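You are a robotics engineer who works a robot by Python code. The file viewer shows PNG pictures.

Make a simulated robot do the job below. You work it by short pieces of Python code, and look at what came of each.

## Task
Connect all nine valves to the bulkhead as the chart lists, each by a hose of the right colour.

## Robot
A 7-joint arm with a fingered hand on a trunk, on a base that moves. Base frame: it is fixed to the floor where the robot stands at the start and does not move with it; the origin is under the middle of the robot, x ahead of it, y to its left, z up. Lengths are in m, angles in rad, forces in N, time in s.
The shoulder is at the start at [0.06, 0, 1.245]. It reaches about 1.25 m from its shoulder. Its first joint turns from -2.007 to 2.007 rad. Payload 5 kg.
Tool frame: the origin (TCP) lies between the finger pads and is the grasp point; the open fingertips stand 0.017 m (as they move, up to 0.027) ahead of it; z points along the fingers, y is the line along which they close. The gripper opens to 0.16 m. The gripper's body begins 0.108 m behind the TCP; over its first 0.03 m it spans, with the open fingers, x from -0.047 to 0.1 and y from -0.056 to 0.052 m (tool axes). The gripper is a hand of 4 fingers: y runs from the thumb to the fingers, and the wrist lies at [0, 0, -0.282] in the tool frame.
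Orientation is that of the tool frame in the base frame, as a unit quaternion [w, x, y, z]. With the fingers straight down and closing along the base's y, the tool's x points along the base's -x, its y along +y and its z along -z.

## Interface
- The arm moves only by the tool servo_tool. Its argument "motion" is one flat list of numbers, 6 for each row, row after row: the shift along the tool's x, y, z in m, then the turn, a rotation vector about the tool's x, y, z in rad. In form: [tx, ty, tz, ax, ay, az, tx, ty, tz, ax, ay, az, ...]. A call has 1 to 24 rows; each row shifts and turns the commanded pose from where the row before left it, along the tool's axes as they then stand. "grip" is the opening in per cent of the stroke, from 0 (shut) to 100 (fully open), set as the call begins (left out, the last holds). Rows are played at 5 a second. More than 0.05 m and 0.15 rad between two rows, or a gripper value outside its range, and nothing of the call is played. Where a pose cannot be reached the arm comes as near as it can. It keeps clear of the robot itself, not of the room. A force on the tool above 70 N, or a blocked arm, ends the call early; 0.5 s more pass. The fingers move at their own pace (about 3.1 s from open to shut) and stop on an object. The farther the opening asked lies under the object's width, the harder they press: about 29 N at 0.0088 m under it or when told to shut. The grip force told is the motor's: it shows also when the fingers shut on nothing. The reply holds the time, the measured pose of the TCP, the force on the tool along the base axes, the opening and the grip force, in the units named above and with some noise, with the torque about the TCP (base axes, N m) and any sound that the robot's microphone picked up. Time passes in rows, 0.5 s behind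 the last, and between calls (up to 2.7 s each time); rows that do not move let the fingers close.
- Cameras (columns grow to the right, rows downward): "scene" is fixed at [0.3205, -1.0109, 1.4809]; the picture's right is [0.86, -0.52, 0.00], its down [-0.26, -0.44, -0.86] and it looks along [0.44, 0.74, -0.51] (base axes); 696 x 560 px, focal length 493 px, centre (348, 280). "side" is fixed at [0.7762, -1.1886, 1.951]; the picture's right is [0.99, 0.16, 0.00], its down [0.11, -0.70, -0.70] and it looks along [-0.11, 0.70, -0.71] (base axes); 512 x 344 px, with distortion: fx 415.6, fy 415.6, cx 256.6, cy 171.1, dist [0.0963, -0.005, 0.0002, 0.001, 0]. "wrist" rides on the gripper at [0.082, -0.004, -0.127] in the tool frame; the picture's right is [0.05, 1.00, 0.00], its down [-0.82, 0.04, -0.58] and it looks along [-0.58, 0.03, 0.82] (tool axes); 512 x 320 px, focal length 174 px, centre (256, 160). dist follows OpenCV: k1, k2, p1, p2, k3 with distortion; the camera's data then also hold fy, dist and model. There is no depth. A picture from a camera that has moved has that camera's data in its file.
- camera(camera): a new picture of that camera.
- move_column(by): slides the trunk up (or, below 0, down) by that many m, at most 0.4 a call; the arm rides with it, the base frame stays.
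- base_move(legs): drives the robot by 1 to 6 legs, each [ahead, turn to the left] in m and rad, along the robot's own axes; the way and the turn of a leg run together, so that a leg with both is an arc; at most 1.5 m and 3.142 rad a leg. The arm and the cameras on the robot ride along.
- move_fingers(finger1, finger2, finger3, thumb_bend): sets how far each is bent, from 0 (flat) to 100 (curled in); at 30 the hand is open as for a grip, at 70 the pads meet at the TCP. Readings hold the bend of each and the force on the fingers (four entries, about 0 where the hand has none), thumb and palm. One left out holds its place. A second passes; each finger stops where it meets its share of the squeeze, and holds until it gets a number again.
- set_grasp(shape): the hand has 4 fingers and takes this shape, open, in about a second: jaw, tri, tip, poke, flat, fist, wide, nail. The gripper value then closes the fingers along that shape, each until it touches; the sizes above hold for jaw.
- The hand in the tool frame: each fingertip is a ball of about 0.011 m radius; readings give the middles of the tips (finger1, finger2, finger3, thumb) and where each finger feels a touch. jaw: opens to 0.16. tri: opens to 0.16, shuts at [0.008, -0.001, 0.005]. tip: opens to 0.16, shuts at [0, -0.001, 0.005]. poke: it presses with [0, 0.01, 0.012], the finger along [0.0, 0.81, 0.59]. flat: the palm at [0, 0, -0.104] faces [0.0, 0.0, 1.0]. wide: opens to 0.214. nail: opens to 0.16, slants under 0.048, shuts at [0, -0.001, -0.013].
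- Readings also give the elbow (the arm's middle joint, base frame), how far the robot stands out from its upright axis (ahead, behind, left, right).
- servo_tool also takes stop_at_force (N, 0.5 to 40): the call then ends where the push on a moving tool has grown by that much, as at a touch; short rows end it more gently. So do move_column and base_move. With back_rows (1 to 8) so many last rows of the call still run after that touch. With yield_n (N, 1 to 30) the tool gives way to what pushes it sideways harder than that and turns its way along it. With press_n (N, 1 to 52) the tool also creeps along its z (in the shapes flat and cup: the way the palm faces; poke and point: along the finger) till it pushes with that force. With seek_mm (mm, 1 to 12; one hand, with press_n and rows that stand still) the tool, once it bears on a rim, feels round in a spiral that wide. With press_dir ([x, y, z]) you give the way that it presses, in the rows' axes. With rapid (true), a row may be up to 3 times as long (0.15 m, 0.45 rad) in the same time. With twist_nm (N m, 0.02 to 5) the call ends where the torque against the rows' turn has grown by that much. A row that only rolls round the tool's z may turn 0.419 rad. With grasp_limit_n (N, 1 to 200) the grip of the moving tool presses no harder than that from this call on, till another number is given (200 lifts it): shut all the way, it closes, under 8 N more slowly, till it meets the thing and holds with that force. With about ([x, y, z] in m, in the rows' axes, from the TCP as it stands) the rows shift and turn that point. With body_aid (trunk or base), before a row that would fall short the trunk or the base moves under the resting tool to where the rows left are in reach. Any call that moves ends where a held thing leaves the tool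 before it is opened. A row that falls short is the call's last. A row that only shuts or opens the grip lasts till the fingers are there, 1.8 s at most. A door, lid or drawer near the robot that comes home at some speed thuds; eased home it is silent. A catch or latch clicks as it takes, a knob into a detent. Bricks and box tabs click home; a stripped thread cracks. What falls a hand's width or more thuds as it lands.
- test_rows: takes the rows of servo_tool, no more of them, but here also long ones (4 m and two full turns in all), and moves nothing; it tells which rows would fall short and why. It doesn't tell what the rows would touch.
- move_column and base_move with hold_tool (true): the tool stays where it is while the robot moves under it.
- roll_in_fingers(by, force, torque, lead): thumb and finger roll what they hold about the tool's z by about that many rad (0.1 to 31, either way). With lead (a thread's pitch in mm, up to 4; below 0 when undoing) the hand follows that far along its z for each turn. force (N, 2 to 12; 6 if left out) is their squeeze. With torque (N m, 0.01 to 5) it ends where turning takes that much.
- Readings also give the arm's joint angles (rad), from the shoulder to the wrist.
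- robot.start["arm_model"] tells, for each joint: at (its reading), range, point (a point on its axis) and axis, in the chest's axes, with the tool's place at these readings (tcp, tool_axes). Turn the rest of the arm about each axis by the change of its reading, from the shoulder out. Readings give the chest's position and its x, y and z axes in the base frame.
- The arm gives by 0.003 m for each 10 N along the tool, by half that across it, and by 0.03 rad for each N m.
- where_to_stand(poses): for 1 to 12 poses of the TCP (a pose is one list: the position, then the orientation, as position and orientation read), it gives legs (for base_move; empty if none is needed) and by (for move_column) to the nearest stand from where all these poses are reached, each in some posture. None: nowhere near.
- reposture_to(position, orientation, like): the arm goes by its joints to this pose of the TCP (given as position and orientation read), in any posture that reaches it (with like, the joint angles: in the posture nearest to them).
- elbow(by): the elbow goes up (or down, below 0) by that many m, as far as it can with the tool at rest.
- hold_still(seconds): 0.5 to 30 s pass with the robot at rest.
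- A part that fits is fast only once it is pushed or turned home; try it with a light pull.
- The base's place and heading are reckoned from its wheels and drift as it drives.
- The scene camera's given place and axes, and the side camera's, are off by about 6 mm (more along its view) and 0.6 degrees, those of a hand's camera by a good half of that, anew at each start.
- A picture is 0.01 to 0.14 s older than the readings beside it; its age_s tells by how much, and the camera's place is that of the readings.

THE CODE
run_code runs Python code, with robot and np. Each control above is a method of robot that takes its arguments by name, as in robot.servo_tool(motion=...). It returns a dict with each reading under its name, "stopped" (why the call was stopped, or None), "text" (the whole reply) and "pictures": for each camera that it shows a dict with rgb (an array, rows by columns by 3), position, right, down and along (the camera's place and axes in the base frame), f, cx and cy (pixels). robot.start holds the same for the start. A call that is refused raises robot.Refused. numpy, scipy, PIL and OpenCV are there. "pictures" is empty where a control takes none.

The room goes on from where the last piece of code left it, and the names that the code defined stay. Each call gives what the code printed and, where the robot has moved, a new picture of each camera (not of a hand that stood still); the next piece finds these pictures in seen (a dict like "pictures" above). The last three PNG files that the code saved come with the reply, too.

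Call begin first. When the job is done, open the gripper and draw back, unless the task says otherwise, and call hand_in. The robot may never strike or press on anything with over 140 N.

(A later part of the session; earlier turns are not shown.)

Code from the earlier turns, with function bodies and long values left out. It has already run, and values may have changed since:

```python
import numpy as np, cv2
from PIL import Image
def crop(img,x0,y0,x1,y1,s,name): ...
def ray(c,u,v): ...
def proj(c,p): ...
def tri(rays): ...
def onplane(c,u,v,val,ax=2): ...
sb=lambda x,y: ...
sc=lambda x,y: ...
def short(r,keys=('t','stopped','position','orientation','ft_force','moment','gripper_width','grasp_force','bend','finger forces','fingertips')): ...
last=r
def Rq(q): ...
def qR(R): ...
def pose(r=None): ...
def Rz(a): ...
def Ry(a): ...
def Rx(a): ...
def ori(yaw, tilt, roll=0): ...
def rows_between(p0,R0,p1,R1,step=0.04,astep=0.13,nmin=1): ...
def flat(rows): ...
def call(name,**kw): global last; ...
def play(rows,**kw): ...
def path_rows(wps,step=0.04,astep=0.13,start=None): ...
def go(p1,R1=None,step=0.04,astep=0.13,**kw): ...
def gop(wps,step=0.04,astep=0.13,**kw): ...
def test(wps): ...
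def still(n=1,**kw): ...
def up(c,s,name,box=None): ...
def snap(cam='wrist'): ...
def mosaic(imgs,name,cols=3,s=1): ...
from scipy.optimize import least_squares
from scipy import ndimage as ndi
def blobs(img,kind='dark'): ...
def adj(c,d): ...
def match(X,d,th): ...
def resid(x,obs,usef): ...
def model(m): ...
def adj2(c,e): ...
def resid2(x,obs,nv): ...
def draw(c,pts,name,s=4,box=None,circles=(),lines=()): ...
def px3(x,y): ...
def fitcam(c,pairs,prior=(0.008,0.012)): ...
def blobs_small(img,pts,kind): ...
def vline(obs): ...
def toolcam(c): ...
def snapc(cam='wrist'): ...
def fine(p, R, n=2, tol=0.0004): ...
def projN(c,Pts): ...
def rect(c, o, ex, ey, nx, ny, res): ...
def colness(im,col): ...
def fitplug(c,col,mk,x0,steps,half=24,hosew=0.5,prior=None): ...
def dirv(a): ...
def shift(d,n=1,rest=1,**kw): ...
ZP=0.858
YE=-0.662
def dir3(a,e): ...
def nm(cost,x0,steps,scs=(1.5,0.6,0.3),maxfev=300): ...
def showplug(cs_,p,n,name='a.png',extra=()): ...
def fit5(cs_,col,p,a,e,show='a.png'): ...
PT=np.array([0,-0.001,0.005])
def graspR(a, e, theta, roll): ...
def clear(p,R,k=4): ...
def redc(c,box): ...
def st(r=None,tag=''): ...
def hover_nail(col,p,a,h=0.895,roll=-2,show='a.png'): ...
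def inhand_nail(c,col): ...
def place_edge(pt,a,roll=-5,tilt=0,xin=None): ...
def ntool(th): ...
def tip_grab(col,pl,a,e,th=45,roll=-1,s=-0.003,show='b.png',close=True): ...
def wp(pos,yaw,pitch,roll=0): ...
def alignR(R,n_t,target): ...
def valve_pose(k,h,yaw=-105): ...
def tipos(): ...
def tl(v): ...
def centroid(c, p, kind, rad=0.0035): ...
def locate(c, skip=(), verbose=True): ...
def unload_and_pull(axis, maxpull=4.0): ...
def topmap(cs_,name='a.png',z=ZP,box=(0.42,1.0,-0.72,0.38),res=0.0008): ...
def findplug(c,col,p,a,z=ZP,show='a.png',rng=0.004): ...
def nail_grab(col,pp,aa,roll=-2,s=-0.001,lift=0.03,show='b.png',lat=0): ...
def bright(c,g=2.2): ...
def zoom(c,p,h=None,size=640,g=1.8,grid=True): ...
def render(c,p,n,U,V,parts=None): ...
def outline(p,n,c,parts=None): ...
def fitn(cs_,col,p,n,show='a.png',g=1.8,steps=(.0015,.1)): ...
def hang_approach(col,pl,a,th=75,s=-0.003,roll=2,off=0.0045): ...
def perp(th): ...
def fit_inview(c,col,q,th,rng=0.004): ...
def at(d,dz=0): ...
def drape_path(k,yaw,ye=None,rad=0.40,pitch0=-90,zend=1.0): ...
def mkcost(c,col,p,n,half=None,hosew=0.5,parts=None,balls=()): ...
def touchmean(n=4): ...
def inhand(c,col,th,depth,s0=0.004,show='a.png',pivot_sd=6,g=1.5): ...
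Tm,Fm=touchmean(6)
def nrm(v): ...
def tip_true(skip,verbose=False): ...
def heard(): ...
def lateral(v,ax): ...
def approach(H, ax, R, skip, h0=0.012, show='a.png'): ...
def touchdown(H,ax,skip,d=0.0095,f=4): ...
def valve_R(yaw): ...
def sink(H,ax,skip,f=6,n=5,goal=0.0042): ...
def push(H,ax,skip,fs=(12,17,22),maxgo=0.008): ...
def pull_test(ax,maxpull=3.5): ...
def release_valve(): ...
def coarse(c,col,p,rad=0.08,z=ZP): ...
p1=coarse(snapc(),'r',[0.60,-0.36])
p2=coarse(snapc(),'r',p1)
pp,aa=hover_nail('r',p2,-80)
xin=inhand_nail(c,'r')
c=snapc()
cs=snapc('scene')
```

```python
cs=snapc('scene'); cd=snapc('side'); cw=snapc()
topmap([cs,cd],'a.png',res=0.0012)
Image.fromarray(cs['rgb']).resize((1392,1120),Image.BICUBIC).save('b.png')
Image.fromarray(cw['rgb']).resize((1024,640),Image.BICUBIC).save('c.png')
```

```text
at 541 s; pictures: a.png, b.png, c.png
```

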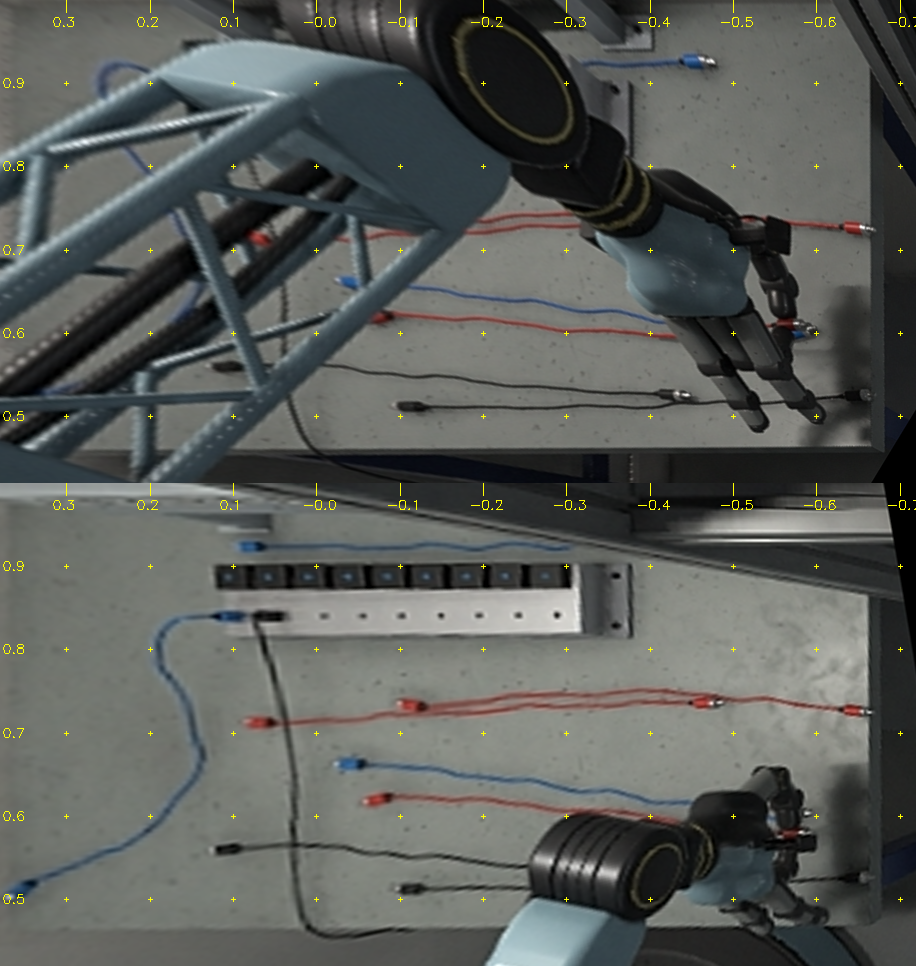

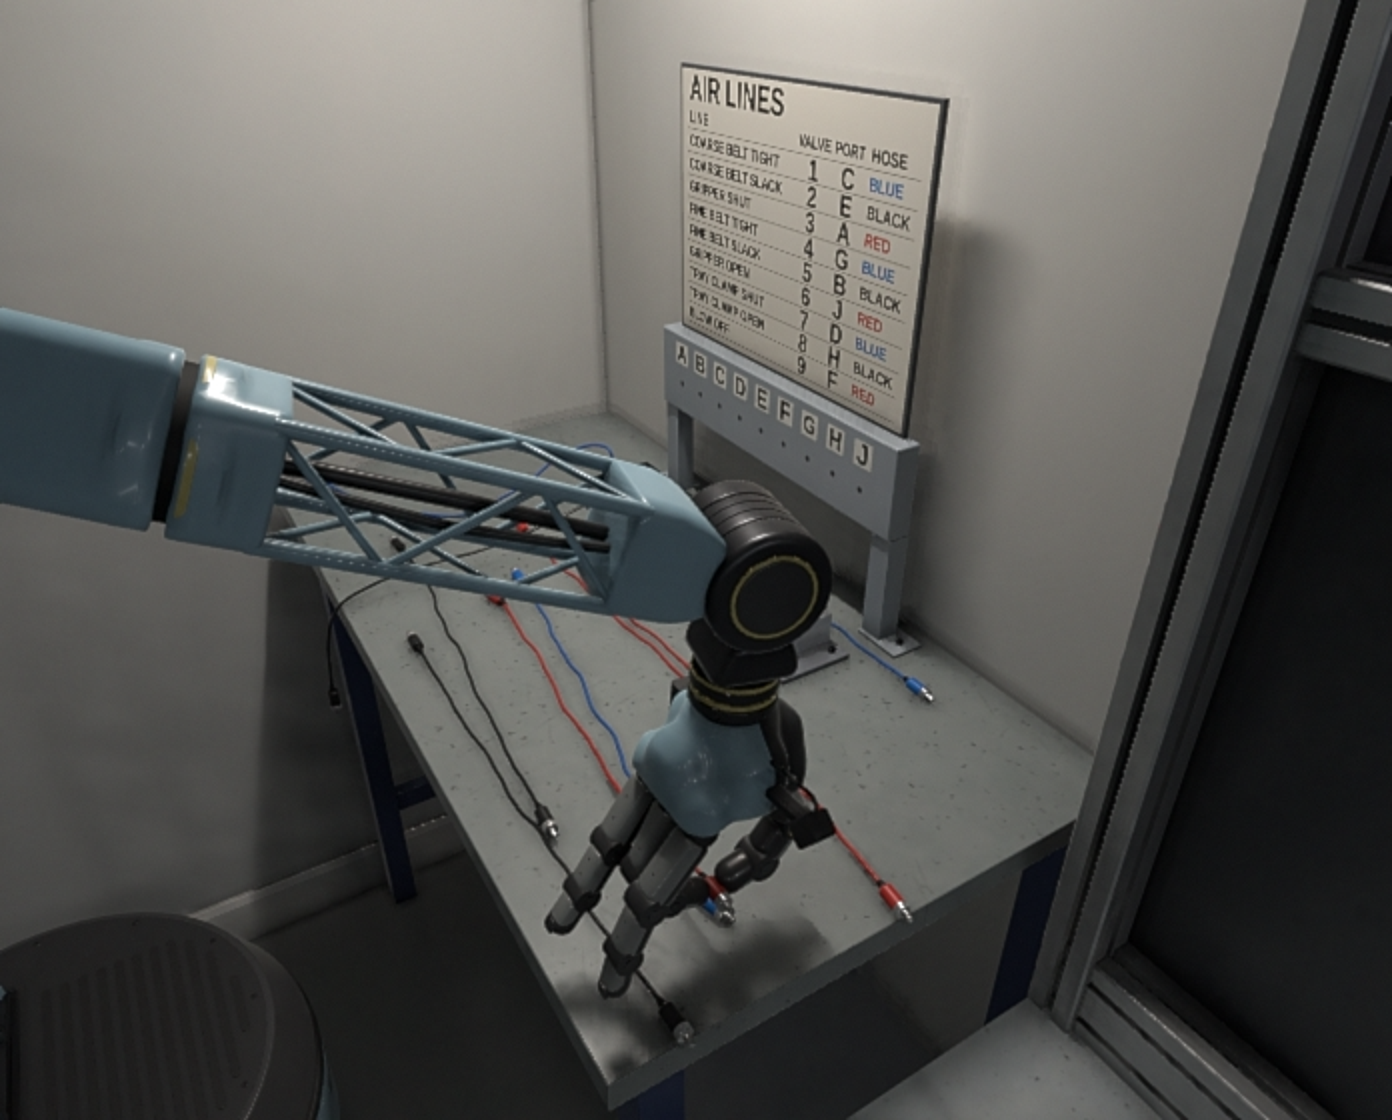

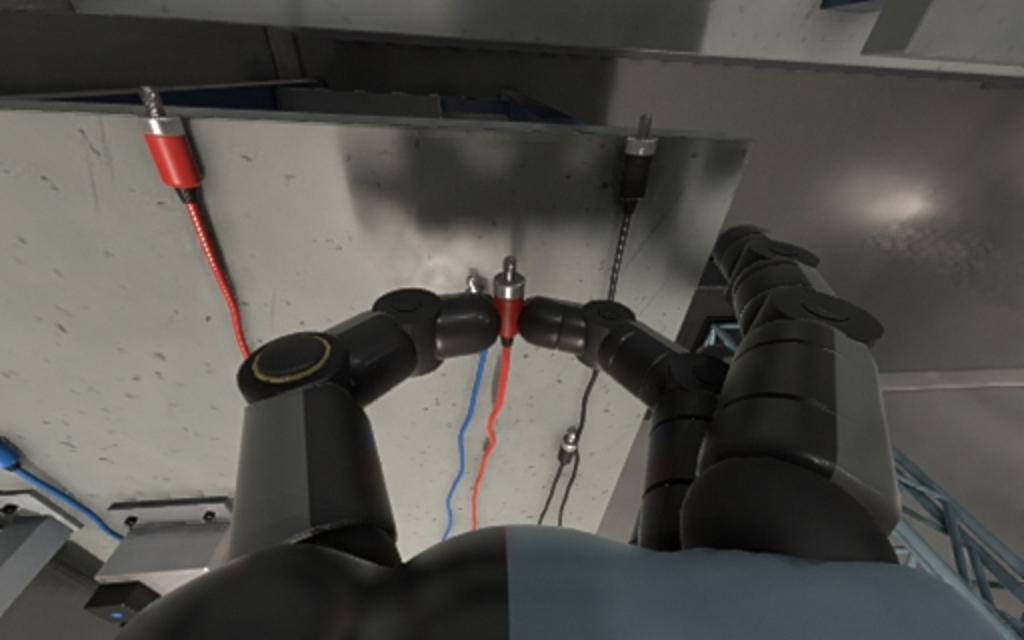

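```python
xin=inhand_nail(cw,'r'); print(xin)
R=ori(-90,-14,-5); q=np.array([xin[0],xin[1],-0.008])
pt=np.array([0.578,YE-0.038,0.847])
A=np.array([pt[0],pt[1],ZP+0.025])-R@q; B=pt-R@q
print(test([(A,R),(B,R)])); print(clear(B,R))
go(A,R,step=0.012); fine(A,R,n=1,tol=0.001)
go(B,R,step=0.005,stop_at_force=2); still(1); print('place err',pose()[0]-B); st()
c=snapc(); cs=snapc('scene'); cd=snapc('side')
mosaic([zoom(cs,pt,h=40,size=520,grid=False),zoom(cd,pt,h=30,size=520,grid=False),zoom(c,pt,h=70,size=520,grid=False)],'a.png')
```

```text
[ 0.0015 -0.0018 -0.0405]
every row is in reach
fingertips at the last pose, as now bent (base frame): [[0.481, -0.725, 0.837], [0.564, -0.7, 0.851], [0.471, -0.668, 0.856], [0.594, -0.7, 0.852]]
[(0.0148, 'f3', 'table'), (0.0207, 'th', 'table'), (0.0222, 'f2', 'table'), (0.0233, 'thm', 'table')]
STOPPED stopped in row 8: the force on the tool changed by as much as was asked; the commanded pose now lies on the row's line, as far along as the tool got
place err [-0.0011 -0.0003  0.0022]
 p [0.5744, -0.6969, 0.842] F [-0.14, -0.26, 0.6] w 0.0044 bend [28.0, 74.0, 16.0, 59.0] ff [0.0, 7.1, 0.9, 0.0, 7.1] elb [0.2769, -0.4512, 1.2167] J [ 1.2   1.59  1.11  0.57  2.09 -1.54 -0.69]
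at 550 s; pictures: scene, wrist, side, a.png
```

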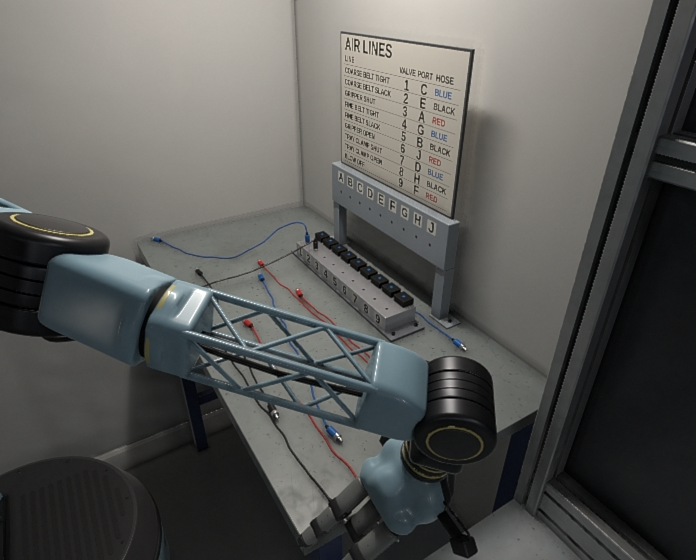

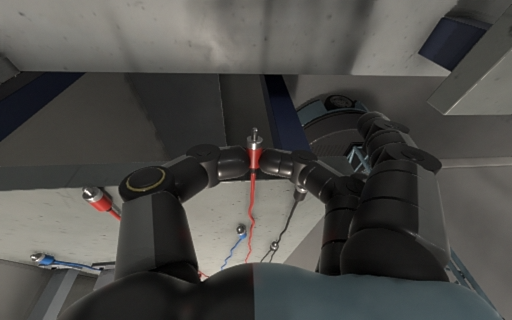

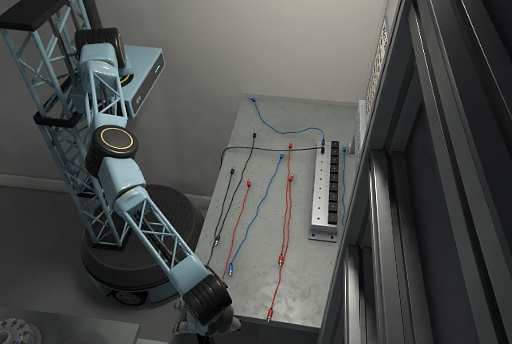

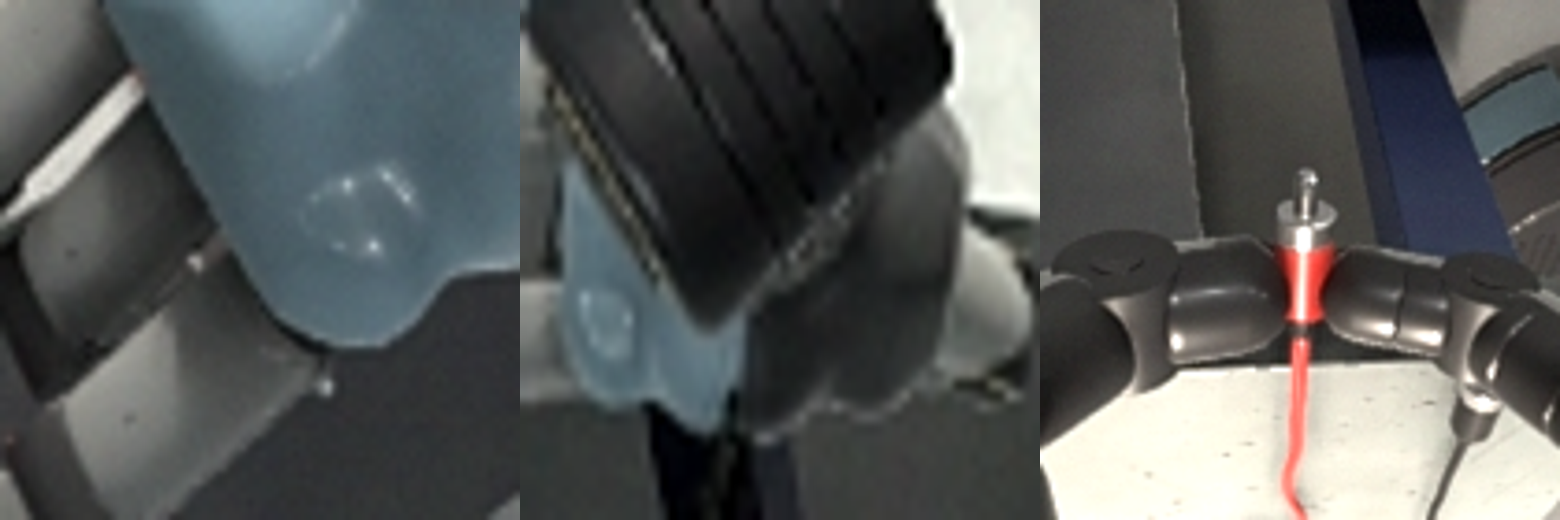

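```python
shift([0,0,0.001])
still(2,grasp_limit_n=3); still(4,grip=15); st(tag='open')
c1=snapc()
p0,R0=pose()
go(p0+[0,-0.015,0.035],R0,step=0.015); still(1)
c2=snapc()
call('set_grasp',shape='tip'); still(6,grip=17)
c3=snapc(); cs=snapc('scene')
pl=np.array([0.578,YE-0.02,0.83])
mosaic([zoom(k,pl,h=60,size=520,grid=False) for k in (c1,c2,c3)],'a.png')
```

```text
open p [0.5744, -0.6967, 0.8445] F [-0.04, -0.09, -0.03] w 0.0232 bend [2.0, 70.0, 2.0, 55.0] ff [0.0, 0.1, 0.0, 0.1, 0.1] elb [0.2757, -0.4517, 1.2161] J [ 1.21  1.59  1.11  0.57  2.09 -1.54 -0.69]
at 563 s; pictures: scene, wrist, side, a.png
```

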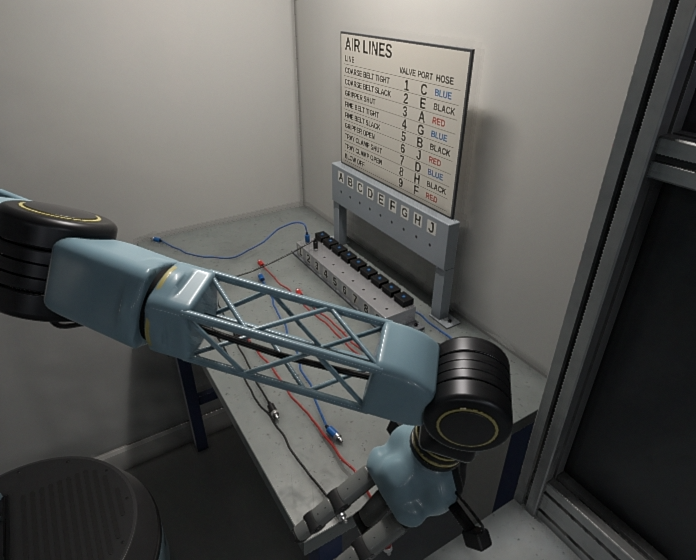

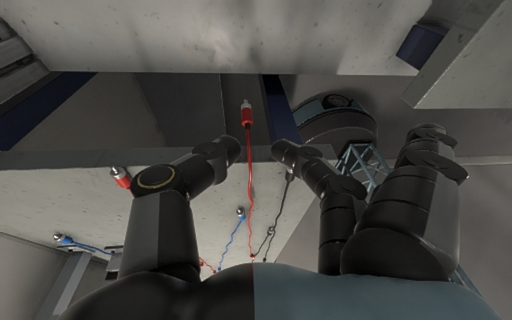

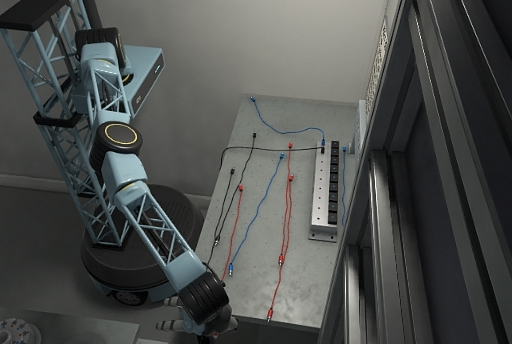

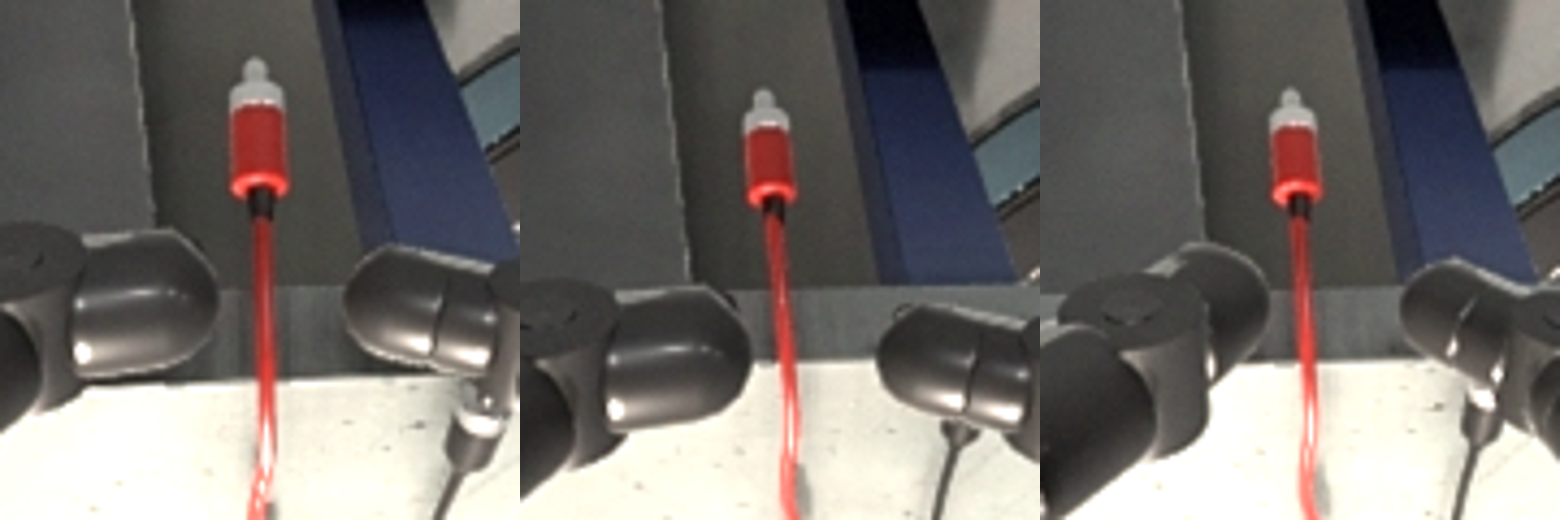

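```python
p0,R0=pose()
go(p0+[-0.04,0,0.01],R0,step=0.02); still(2); c4=snapc()
def cen(c,col,p,h=22):
    u=projN(c,np.array(p)).astype(int); x0,y0=max(u[0]-h,0),max(u[1]-h,0)
    im=c['rgb'][y0:u[1]+h,x0:u[0]+h]; m=(colness(im,col)>0.5).astype(np.uint8)
    d=cv2.distanceTransform(m,cv2.DIST_L2,3); m2=d>=0.7*d.max()
    yy,xx=np.nonzero(m2); return np.array([xx.mean()+x0,yy.mean()+y0])
g=np.array([0.578,YE-0.03,0.80])
us=[cen(k,'r',g,30) for k in (c1,c3,c4)]; print(us)
def tri2(cams,us,p):
    return least_squares(lambda x:np.concatenate([projN(k,x)-u for k,u in zip(cams,us)]),p).x
g=tri2([c1,c3,c4],us,g); print(g)
x,f=fit5([c1,c3,c4],'r',g,-90,-80); print(x,f)
```

```text
[array([250.4286, 126.2143]), array([246.3333, 117.2143]), array([214.8889, 112.1667])]
[ 0.5794 -0.6996  0.8101]
[  0.5793  -0.6967   0.8085 -89.3223 -65.5876] -531.8033888402667
at 568 s; pictures: scene, wrist, side, a.png
```

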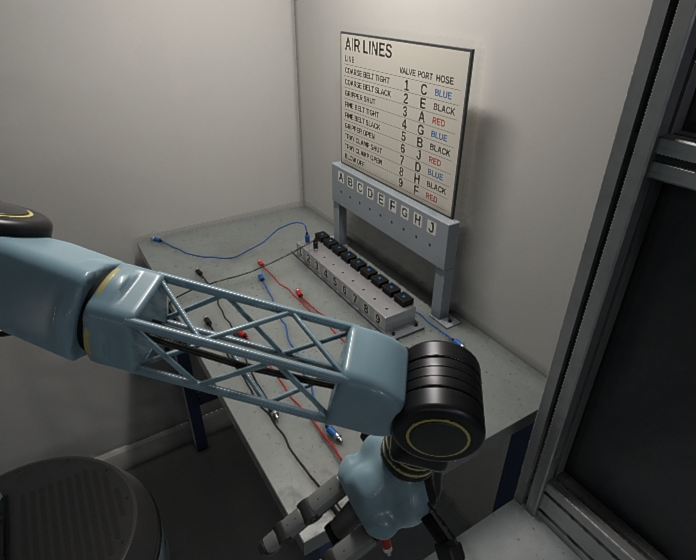

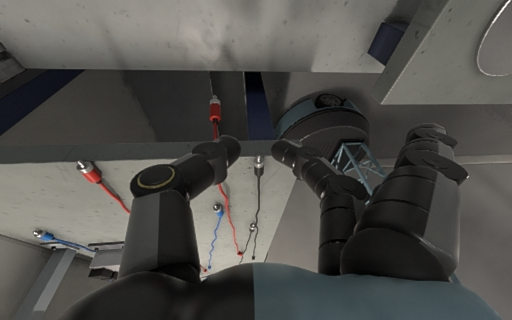

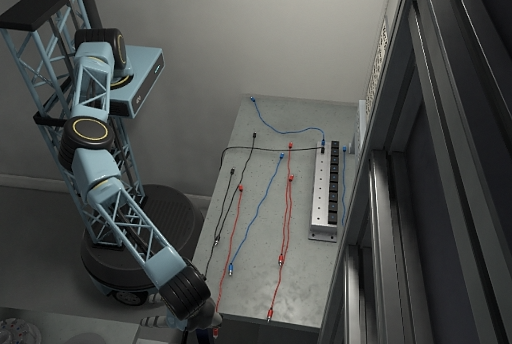

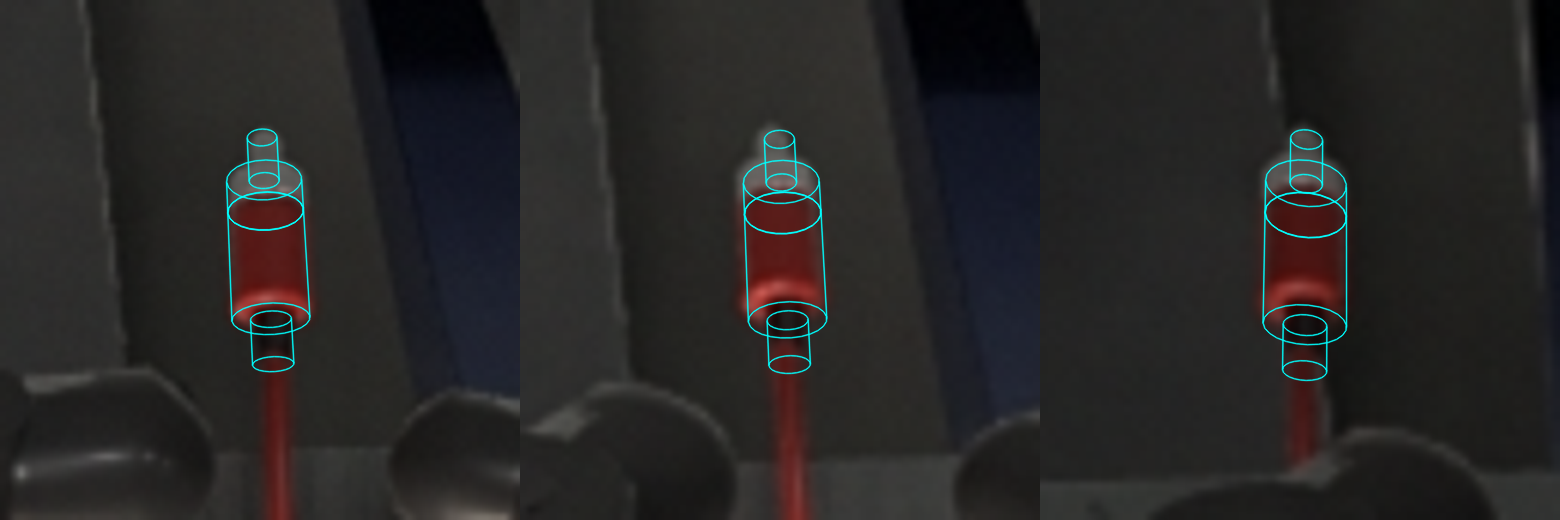

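```python
pl=np.array([0.5793,-0.6975,0.809]); 
for th in (45,50):
  for roll in (-10,-5,0,5,10):
    R=graspR(-90,-67,th,roll); T=pl-0.003*dir3(-90,-67)-R@PT
    print(th,roll,clear(T,R,2),np.round(np.linalg.norm(T-0.282*R[:,2]-[0.06,0,1.245]),3))
```

```text
45 -10 [(0.0175, 'th', 'table'), (0.0206, 'thm', 'table')] 0.988
45 -5 [(0.0155, 'f3', 'table'), (0.0196, 'th', 'table')] 0.98
45 0 [(0.0066, 'f3', 'table'), (0.0121, 'f3d', 'table')] 0.971
45 5 [(-0.0006, 'f3', 'table'), (0.0026, 'f3d', 'table')] 0.961
45 10 [(-0.0068, 'f3d', 'table'), (-0.0034, 'f3', 'table')] 0.95
50 -10 [(0.0175, 'th', 'table'), (0.0196, 'thm', 'table')] 0.966
50 -5 [(0.0133, 'f3', 'table'), (0.0171, 'f3d', 'table')] 0.959
50 0 [(0.0047, 'f3', 'table'), (0.0077, 'f3d', 'table')] 0.95
50 5 [(-0.0017, 'f3d', 'table'), (-0.0016, 'f3', 'table')] 0.941
50 10 [(-0.0106, 'f3d', 'table'), (-0.004, 'f3', 'table')] 0.931
at 568 s; pictures: none, as the robot has not moved
```

```python
R=graspR(-90,-67,50,-3); T=pl-0.003*dir3(-90,-67)-R@PT
go(T-R[:,2]*0.05+[0,-0.005,0],R,step=0.02); still(2); c5=snapc()
x,f=fit5([c4,c5],'r',pl,-90,-67,show=None); print(x,f)
pl=(pl+x[:3])/2
TH=50
Q,N=tip_grab('r',pl,-90,-67,th=TH,roll=-3,s=-0.002)
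Tm,Fm=touchmean(4); depth=(Tm.mean(0)-Fm.mean(0))@perp(TH)*1.65; print('depth',depth,Tm,Fm)
```

```text
[  0.5791  -0.6982   0.8092 -88.4314 -66.4964] -316.48728067668276
clear [(0.0105, 'f3', 'table'), (0.0137, 'f3d', 'table'), (0.0211, 'th', 'table')]
offset axial 0.0004 lateral -0.0018 depth 0.0021 yaw 0.5 [-0.6, 0.3, 0.0]
offset axial 0.0010 lateral -0.0013 depth 0.0001 yaw -0.6 [-0.1, 0.4, 0.7]
offset axial 0.0002 lateral 0.0024 depth -0.0014 yaw -1.8 [-0.6, 0.3, -0.4]
shut p [0.5814, -0.6983, 0.8125] F [-0.1, -0.16, 0.0] w 0.0 bend [9.0, 71.0, 9.0, 70.0] ff [0.1, 0.0, 0.1, 0.1, 0.0] elb [0.2939, -0.4397, 1.1829] J [ 1.16  1.66  1.15  0.43  2.11 -1.55 -0.83] 
None [[0.0302, 0.1158, -0.0078], [0.0001, 0.0061, 0.0065], [-0.0308, 0.1156, -0.0081], [-0.0003, -0.0092, 0.0049]]
firm p [0.5805, -0.7042, 0.839] F [0.34, 0.62, -0.37] w 0.1248 bend [0.0, 71.0, 0.0, 70.0] ff [0.0, 0.0, 0.1, 0.0, 0.0] elb [0.2925, -0.442, 1.1976] J [ 1.16  1.64  1.16  0.42  2.11 -1.58 -0.84] 
None [[0.0295, 0.127, -0.0159], [0.0005, 0.0045, 0.0075], [-0.0301, 0.1251, -0.0145], [-0.0002, -0.0083, 0.0041]]
in hand [ 0.0124 -0.0033  0.0198] [ 0.6307 -0.1928  0.7517] [  0.0173  -0.0023 -11.1135]
numpy/_core/fromnumeric.py:3860: RuntimeWarning: Mean of empty slice.
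  return _methods._mean(a, axis=axis, dtype=dtype,
numpy/_core/_methods.py:144: RuntimeWarning: invalid value encountered in scalar divide
  ret = ret.dtype.type(ret / rcount)
Traceback (most recent call last):
  File "code85", line 7, in <module>
    Tm,Fm=touchmean(4); depth=(Tm.mean(0)-Fm.mean(0))@perp(TH)*1.65; print('depth',depth,Tm,Fm)
                               ~~~~~~~^^^
numpy.exceptions.AxisError: axis 0 is out of bounds for array of dimension 0
at 601 s; pictures: scene, wrist, side, b.png
```

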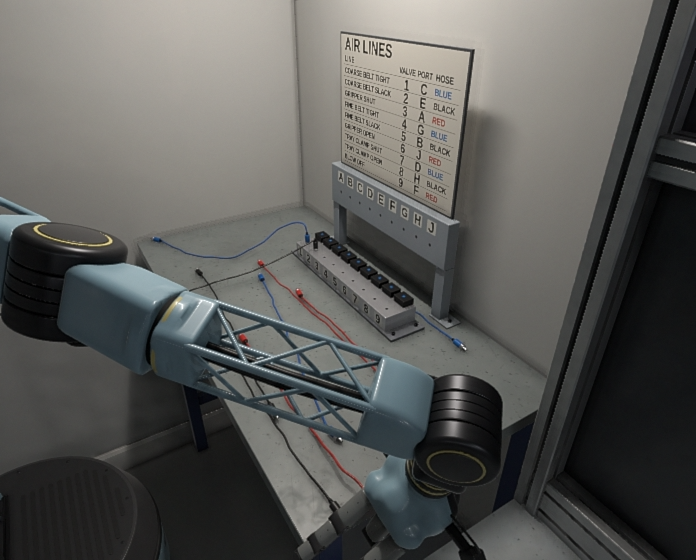

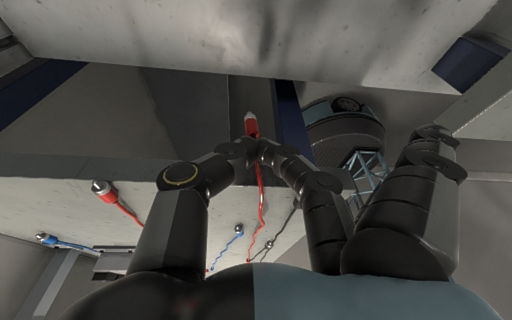

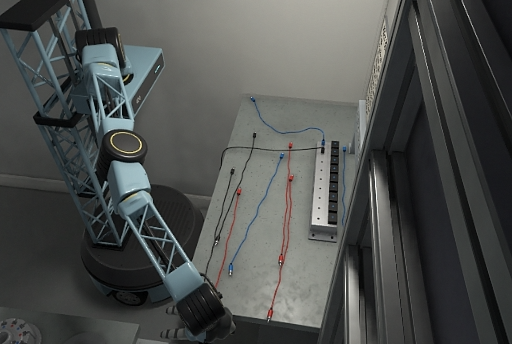

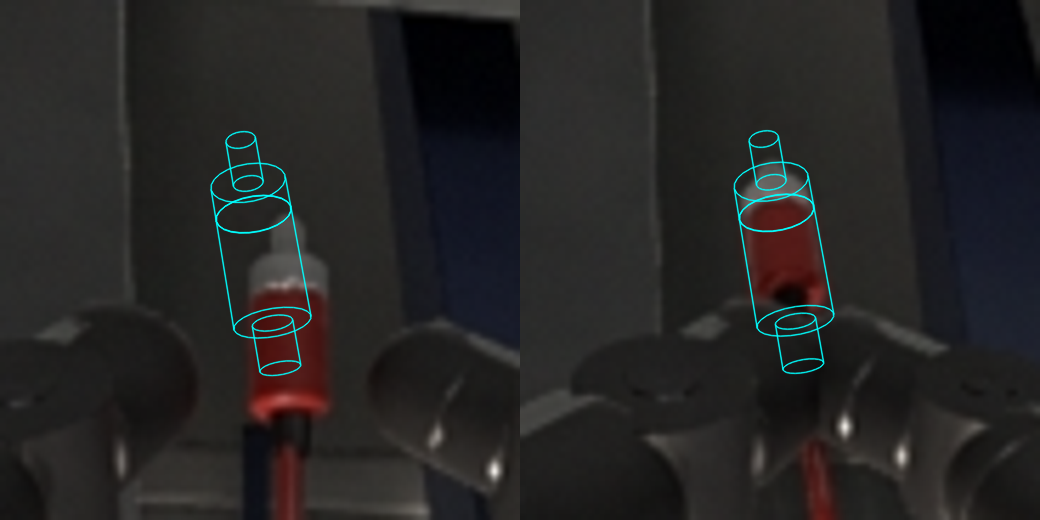

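```python
call('set_grasp',shape='tip'); still(6,grip=17)
R=graspR(-90,-67,50,-3); T=pl-0.003*dir3(-90,-67)-R@PT
base=T-R[:,2]*0.045+[0,-0.008,0]
views=[]
for dx in (0,-0.05,0.0):
    go(base+[dx,0,0],R,step=0.02); still(3)
    for i in range(2):
        k=snapc(); views.append(k); print(dx,k['tcp'],cen(k,'r',pl,22))
print(clear(base+[0.04,-0.01,0.02],R,3))
go(base+[0.04,-0.005,0.025],R,step=0.02); still(3)
for i in range(2):
    k=snapc(); views.append(k); print(k['tcp'],cen(k,'r',pl,22))
g=tri2(views,[cen(k,'r',pl,22) for k in views],pl); print(g)
x,f=fit5(views,'r',g,-90,-67,show=None); print(x,f)
showplug([bright(k,1.8) for k in (views[1],views[3],views[7])],x[:3],dir3(x[3],x[4]),'a.png')
```

```text
0 [ 0.5807 -0.7162  0.8567] [258. 110.]
0 [ 0.5807 -0.7162  0.8567] [258.875 110.75 ]
-0.05 [ 0.5274 -0.7184  0.8591] [216.9412 107.2941]
-0.05 [ 0.5274 -0.7184  0.8591] [218. 107.]
0.0 [ 0.572  -0.7197  0.8586] [249.875 110.75 ]
0.0 [ 0.572  -0.7197  0.8586] [249.6842 111.1579]
[(0.0563, 'th', 'table'), (0.0598, 'f2', 'table'), (0.0622, 'f3', 'table')]
[ 0.5724 -0.7185  0.8611] [252.9474 109.6842]
[ 0.5724 -0.7185  0.8611] [252.8235 109.9412]
[ 0.5749 -0.6923  0.7637]
[  0.5747  -0.6921   0.7662 -71.0107 -74.7491] -801.6363472637343
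at 621 s; pictures: scene, wrist, side, a.png
```

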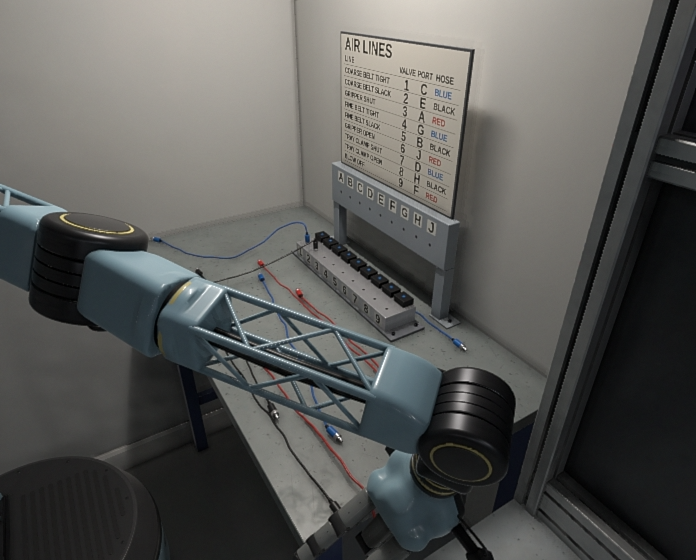

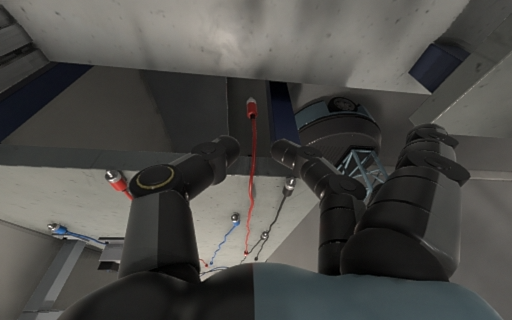

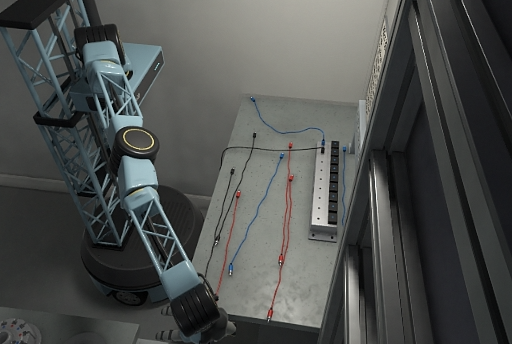

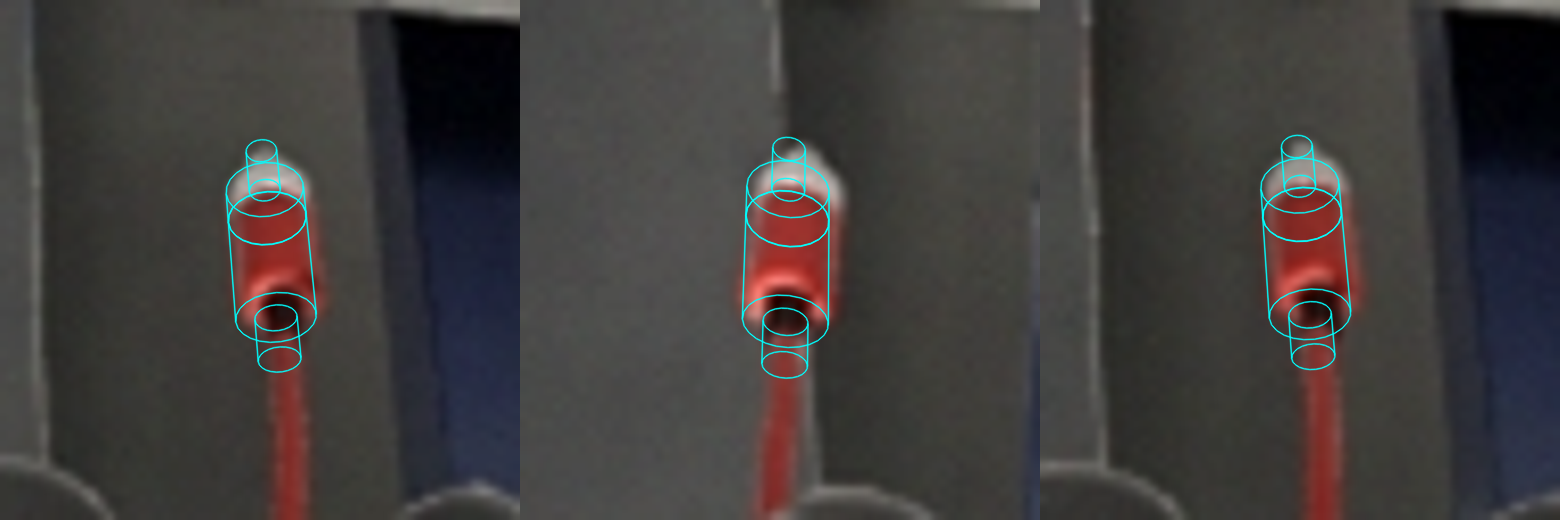

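```python
k=snapc(); print(k['tcp'],cen(k,'r',x[:3],22))
pl=x[:3].copy()
for a in (-90,-100,-110):
  for th in (60,65,70,75):
    R=graspR(a,-90,th,0); T=pl-R@PT
    print(a,th,clear(T,R,2),np.round(np.linalg.norm(T-0.282*R[:,2]-[0.06,0,1.245]),3))
print([ (j['range']) for j in robot.start['arm_model']['joints']] if 'joints' in robot.start['arm_model'] else robot.start['arm_model'])
print(last['text'])
```

```text
[ 0.5724 -0.7185  0.8611] [252.7647 109.3529]
-90 60 [(0.0099, 'f3', 'table'), (0.0126, 'f3d', 'table')] 1.008
-90 65 [(0.0082, 'f3d', 'table'), (0.0083, 'f3', 'table')] 0.987
-90 70 [(0.0039, 'f3d', 'table'), (0.0073, 'f3', 'table')] 0.965
-90 75 [(-0.0003, 'f3d', 'table'), (0.0055, 'f3p', 'table')] 0.944
-100 60 [(-0.006, 'f3d', 'table'), (-0.0003, 'f3', 'table')] 0.993
-100 65 [(-0.0104, 'f3d', 'table'), (-0.0004, 'f3', 'table')] 0.974
-100 70 [(-0.0146, 'f3d', 'table'), (-0.0018, 'f3p', 'table')] 0.955
-100 75 [(-0.0187, 'f3d', 'table'), (-0.0084, 'f3p', 'table')] 0.936
-110 60 [(-0.0231, 'f3d', 'table'), (-0.0083, 'f3', 'table')] 0.976
-110 65 [(-0.0246, 'f3d', 'table'), (-0.0089, 'f3p', 'table')] 0.959
-110 70 [(-0.026, 'f3d', 'table'), (-0.0153, 'f3p', 'table')] 0.943
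-110 75 [(-0.0256, 'f3d', 'table'), (-0.0216, 'f3p', 'table')] 0.927
{'at': [1.54898, 0.403, 0.60895, 1.85616, -0.27681, 0.96709, -2.39005], 'range': [[-1.95477, 1.95477], [-0.31416, 2.70526], [-2.56563, 2.56563], [0.03491, 2.56563], [-2.86234, 2.86234], [-2.00713, 2.00713], [-3.00197, 3.00197]], 'point': [[0.06, 0.0002, -0.0999], [0.06, 0.0002, 0.0001], [0.0612, -0.0585, 0.1378], [0.0896, -0.2275, 0.4454], [0.18, -0.3415, 0.396], [0.3562, -0.53, 0.2181], [0.3561, -0.53, 0.1481]], 'axis': [[0.0, -0.0001, -1.0], [0.9998, 0.0218, 0.0], [0.0085, -0.3919, 0.92], [0.8086, 0.544, 0.2242], [0.5621, -0.6016, -0.5676], [0.7303, 0.6831, -0.0008], [-0.0005, -0.0006, -1.0]], 'slides': [False, False, False, False, False, False, False], 'tcp': [0.356, -0.5302, -0.0636], 'tool_axes': [[-1.0, -0.0005, 0.0005], [-0.0005, 1.0, -0.0006], [-0.0005, -0.0006, -1.0]]}
t: 620.4
position: [0.5724, -0.7185, 0.8611]
orientation: [-0.091, 0.716, -0.682, -0.114]
ft_force: [-0.7, -0.1, -0.1]
mean force: [0.12, 0.23, 0.09]
moment: [0.01, -0.01, 0.04]
gripper_width: 0.0282
grasp_force: 0.0
shape: tip
bend: [1.0, 63.0, 2.0, 63.0]
finger forces: [0.1, 0.1, 0.1, 0.0, 0.0, 0.1]
fingertips: [[0.0299, 0.1251, -0.0149], [-0.0009, 0.0237, 0.0063], [-0.0302, 0.1244, -0.0151], [-0.0004, -0.0264, 0.0042]]
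joint angles: [1.101, 1.655, 1.166, 0.248, 2.103, -1.639, -0.925]
elbow: [0.3183, -0.4229, 1.196]
joints allow a turn about the tool's z of: [4.014, -2.094]
trunk travel left (down, up): [-0.611, 0.379]
robot x, y, heading: [-0.0006, -0.0038, -0.002]
stands out: [0.656, 0.31, 0.35, 0.863]
chest position: [-0.0004, -0.0002, 1.2564]
chest axes: [[1.0, 0.0, -0.0001], [0.0, 1.0, 0.0003], [0.0001, -0.0003, 1.0]]
at 625 s; pictures: none, as the robot has not moved
```

```python
def lookpose(pl,a,tilt,d=0.25,fwd=0.0):
    # hand pose whose camera sees pl on the ray through the gap in front of the fingers
    R=ori(a,tilt); cam=np.array([0.082,-0.004,-0.127]); r=nrm(np.array([-0.36-fwd,0.02,0.93]))
    return np.array(pl)-R@(cam+r*d),R
W=[lookpose(pl,-90,-10,0.25),lookpose(pl,-135,-15,0.25),lookpose(pl,-175,-15,0.28)]
for w in W: print(w[0],clear(*w,2))
print(test(W))
go(*W[0],step=0.03)
call('move_column',by=-0.10,hold_tool=True); st()
views=[]
for w in W:
    go(*w,step=0.03); still(3)
    for i in range(2):
        k=snapc(); views.append(k); print(k['tcp'],cen(k,'r',pl,16),projN(k,pl))
g=tri2(views,[cen(k,'r',pl,16) for k in views],pl); print(g)
p_,n_,f=fitn(views,'r',g,[0,-0.1,-1],show=None); print(p_,n_,f)
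showplug([bright(k,1.8) for k in views[::2]],p_,n_,'a.png')
```

```text
[ 0.5757 -0.7186  0.8693] [(0.0392, 'f3', 'table'), (0.0447, 'th', 'table')]
[ 0.5504 -0.7179  0.8665] [(0.0227, 'f1', 'table'), (0.0268, 'f3', 'table')]
[ 0.5219 -0.6983  0.8908] [(0.0248, 'f2', 'table'), (0.0337, 'f2m', 'table')]
every row is in reach
fingertips at the last pose, as now bent (base frame): [[0.48, -0.576, 0.897], [0.523, -0.674, 0.885], [0.538, -0.572, 0.913], [0.527, -0.725, 0.887]]
 p [0.5772, -0.7185, 0.8715] F [-0.4, -0.2, -1.0] w 0.0282 bend [1.0, 63.0, 2.0, 63.0] ff [0.1, 0.0, 0.0, 0.0, 0.1] elb [0.2268, -0.4724, 1.2086] J [ 1.31  1.44  1.18  0.75  2.1  -1.51 -0.64] 
[ 0.576  -0.7194  0.8665] [256.8667 115.6   ] [256.8327 117.7576]
[ 0.576  -0.7194  0.8665] [254.8696 114.    ] [256.9028 117.7609]
[ 0.5497 -0.7173  0.866 ] [252.32 115.24] [254.3067 116.5952]
[ 0.5497 -0.7173  0.866 ] [254.4091 116.1818] [254.2529 116.5556]
[ 0.5221 -0.698   0.891 ] [254.2143 116.5714] [255.4716 116.4138]
[ 0.5221 -0.698   0.891 ] [254.1154 115.9615] [255.4729 116.4603]
[ 0.5762 -0.6939  0.7634]
[ 0.5754 -0.6933  0.7677] [ 0.0327 -0.172  -0.9846] -428.6806410716859
at 641 s; pictures: scene, wrist, side, a.png
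```

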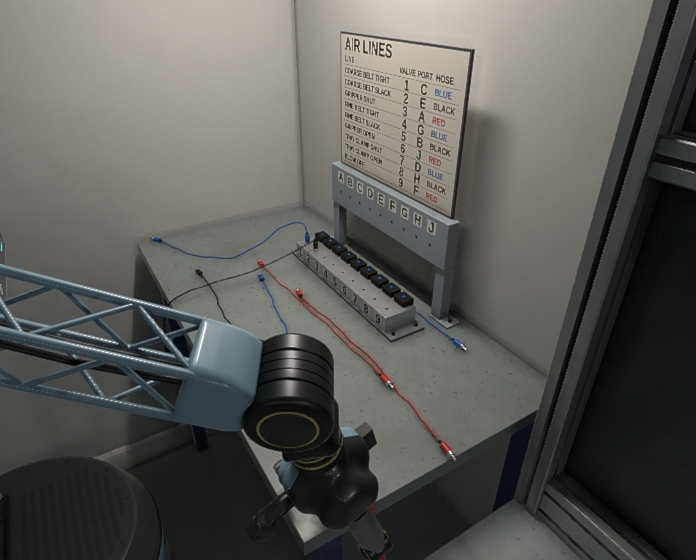

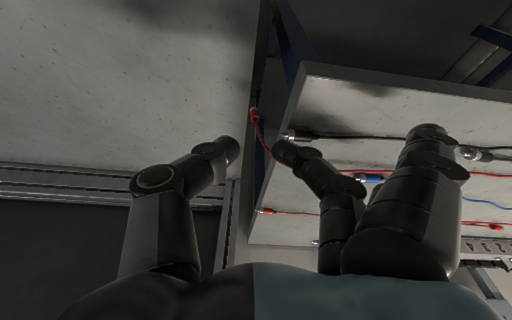

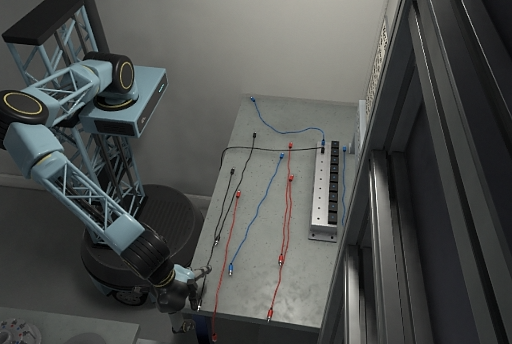

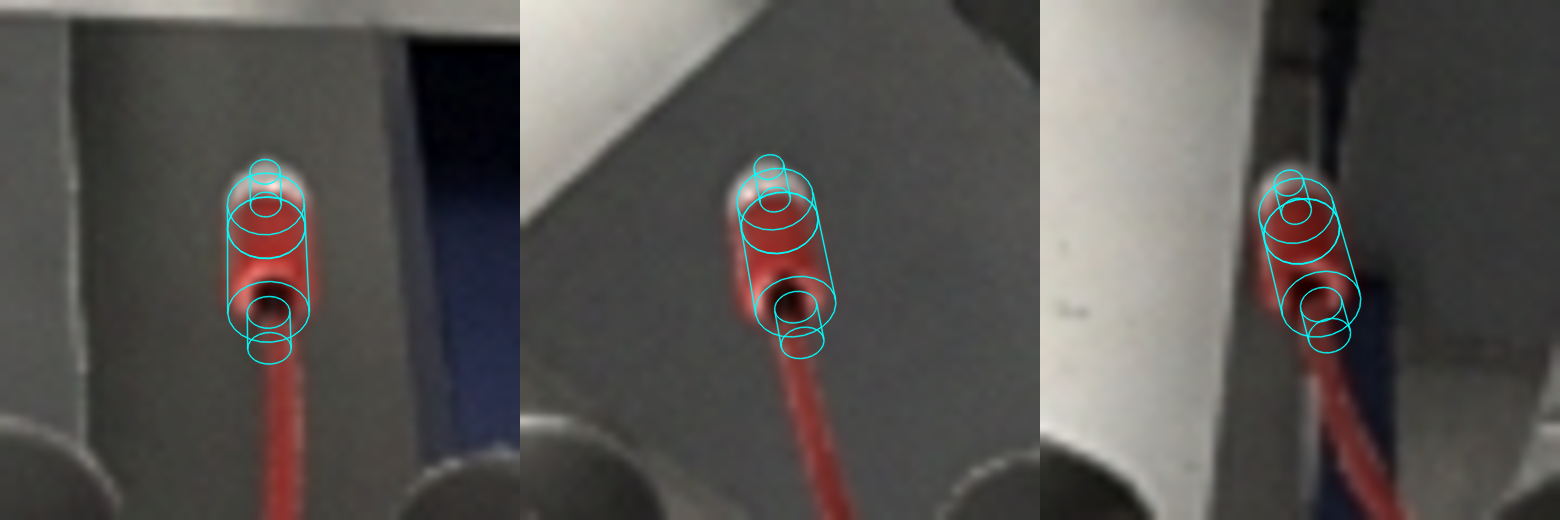

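```python
def reach(T,R):
    sh=np.array(last['chest position'])+np.array(last['chest axes'][0])*0.06
    return float(np.linalg.norm(T-0.282*R[:,2]-sh))
def view_off(col,q,th,n=3,rng=0.004):
    out=[]
    for i in range(n):
        c=snapc(); qq,nn,x,t=fit_inview(c,col,q,th,rng=rng); out.append(x)
    out=np.array(out); return out.mean(0),out.std(0),t,qq,nn
def tdepth(th,n=3):
    T=[];F=[]
    for i in range(n):
        still(1); t=last.get('touch')
        if t and t[1] and t[3]: T.append([t[1],t[3]]); F.append([last['fingertips'][1],last['fingertips'][3]])
    if not T: return None
    Tm,Fm=np.mean(T,0),np.mean(F,0); return float((Tm.mean(0)-Fm.mean(0))@perp(th)*1.65)
def hang_go(col,pl,a,e,th,roll=0,s=0.003,back=0.04,show='a.png'):
    R=graspR(a,e,th,roll); T=pl-s*dir3(a,e)-R@PT; print('clear',clear(T,R,3),'reach %.3f'%reach(T,R))
    A=T-R[:,2]*back
    go(A,R,step=0.025); fine(A,R,n=1,tol=0.001)
    go(T,R,step=0.008,stop_at_force=3); fine(T,R,n=1,tol=0.001); still(1)
    return centre(col,th,s,show)
def centre(col,th,s=0.003,show='a.png'):
    q0=PT+s*ntool(th)
    for i in range(3):
        m,sd,t,qq,nn=view_off(col,q0,th); print('  axial %.4f lateral %.4f yaw %.1f'%tuple(m),'sd',sd,last['ft_force'])
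        if np.abs(m[:2]).max()<0.0013 or i==2: break
        shift(pose()[1]@(m[0]*ntool(th)+[0,m[1],0])*0.8,stop_at_force=3)
    if show: showplug([bright(t,1.6)],qq,nn,show)
    return m
pl=np.array([0.576,-0.6948,0.7655]); TH=63
R=graspR(-90,-82,TH,-3); T=pl-0.003*dir3(-90,-82)-R@PT; print(clear(T,R,3),reach(T,R),last['chest position'])
go(*W[1],step=0.03); go(*W[0],step=0.03)
m=hang_go('r',pl,-90,-82,TH,roll=-3,back=0.06); st()
```

```text
[(0.011, 'f3d', 'table'), (0.0117, 'f3', 'table'), (0.0173, 'f3p', 'table')] 0.9529109524079666 [-0.0001, 0.0006, 1.1591]
clear [(0.011, 'f3d', 'table'), (0.0117, 'f3', 'table'), (0.0173, 'f3p', 'table')] reach 0.953
  axial -0.0021 lateral 0.0010 yaw -3.9 sd [0.     0.0012 0.4832] [0.1, 0.3, 0.1]
  axial -0.0010 lateral -0.0023 yaw -5.1 sd [0.0001 0.0009 1.0089] [-0.5, 1.0, -0.9]
  axial -0.0017 lateral 0.0007 yaw -4.9 sd [0.0002 0.0004 0.771 ] [-0.3, -0.2, 0.6]
 p [0.5755, -0.6964, 0.7753] F [-0.3, -0.2, 0.6] w 0.0281 bend [1.0, 63.0, 2.0, 63.0] ff [0.0, 0.0, 0.0, 0.0, 0.0] elb [0.2753, -0.4516, 1.1215] J [ 1.21  1.61  1.2   0.49  2.11 -1.61 -0.81]
at 666 s; pictures: scene, wrist, side, a.png
```

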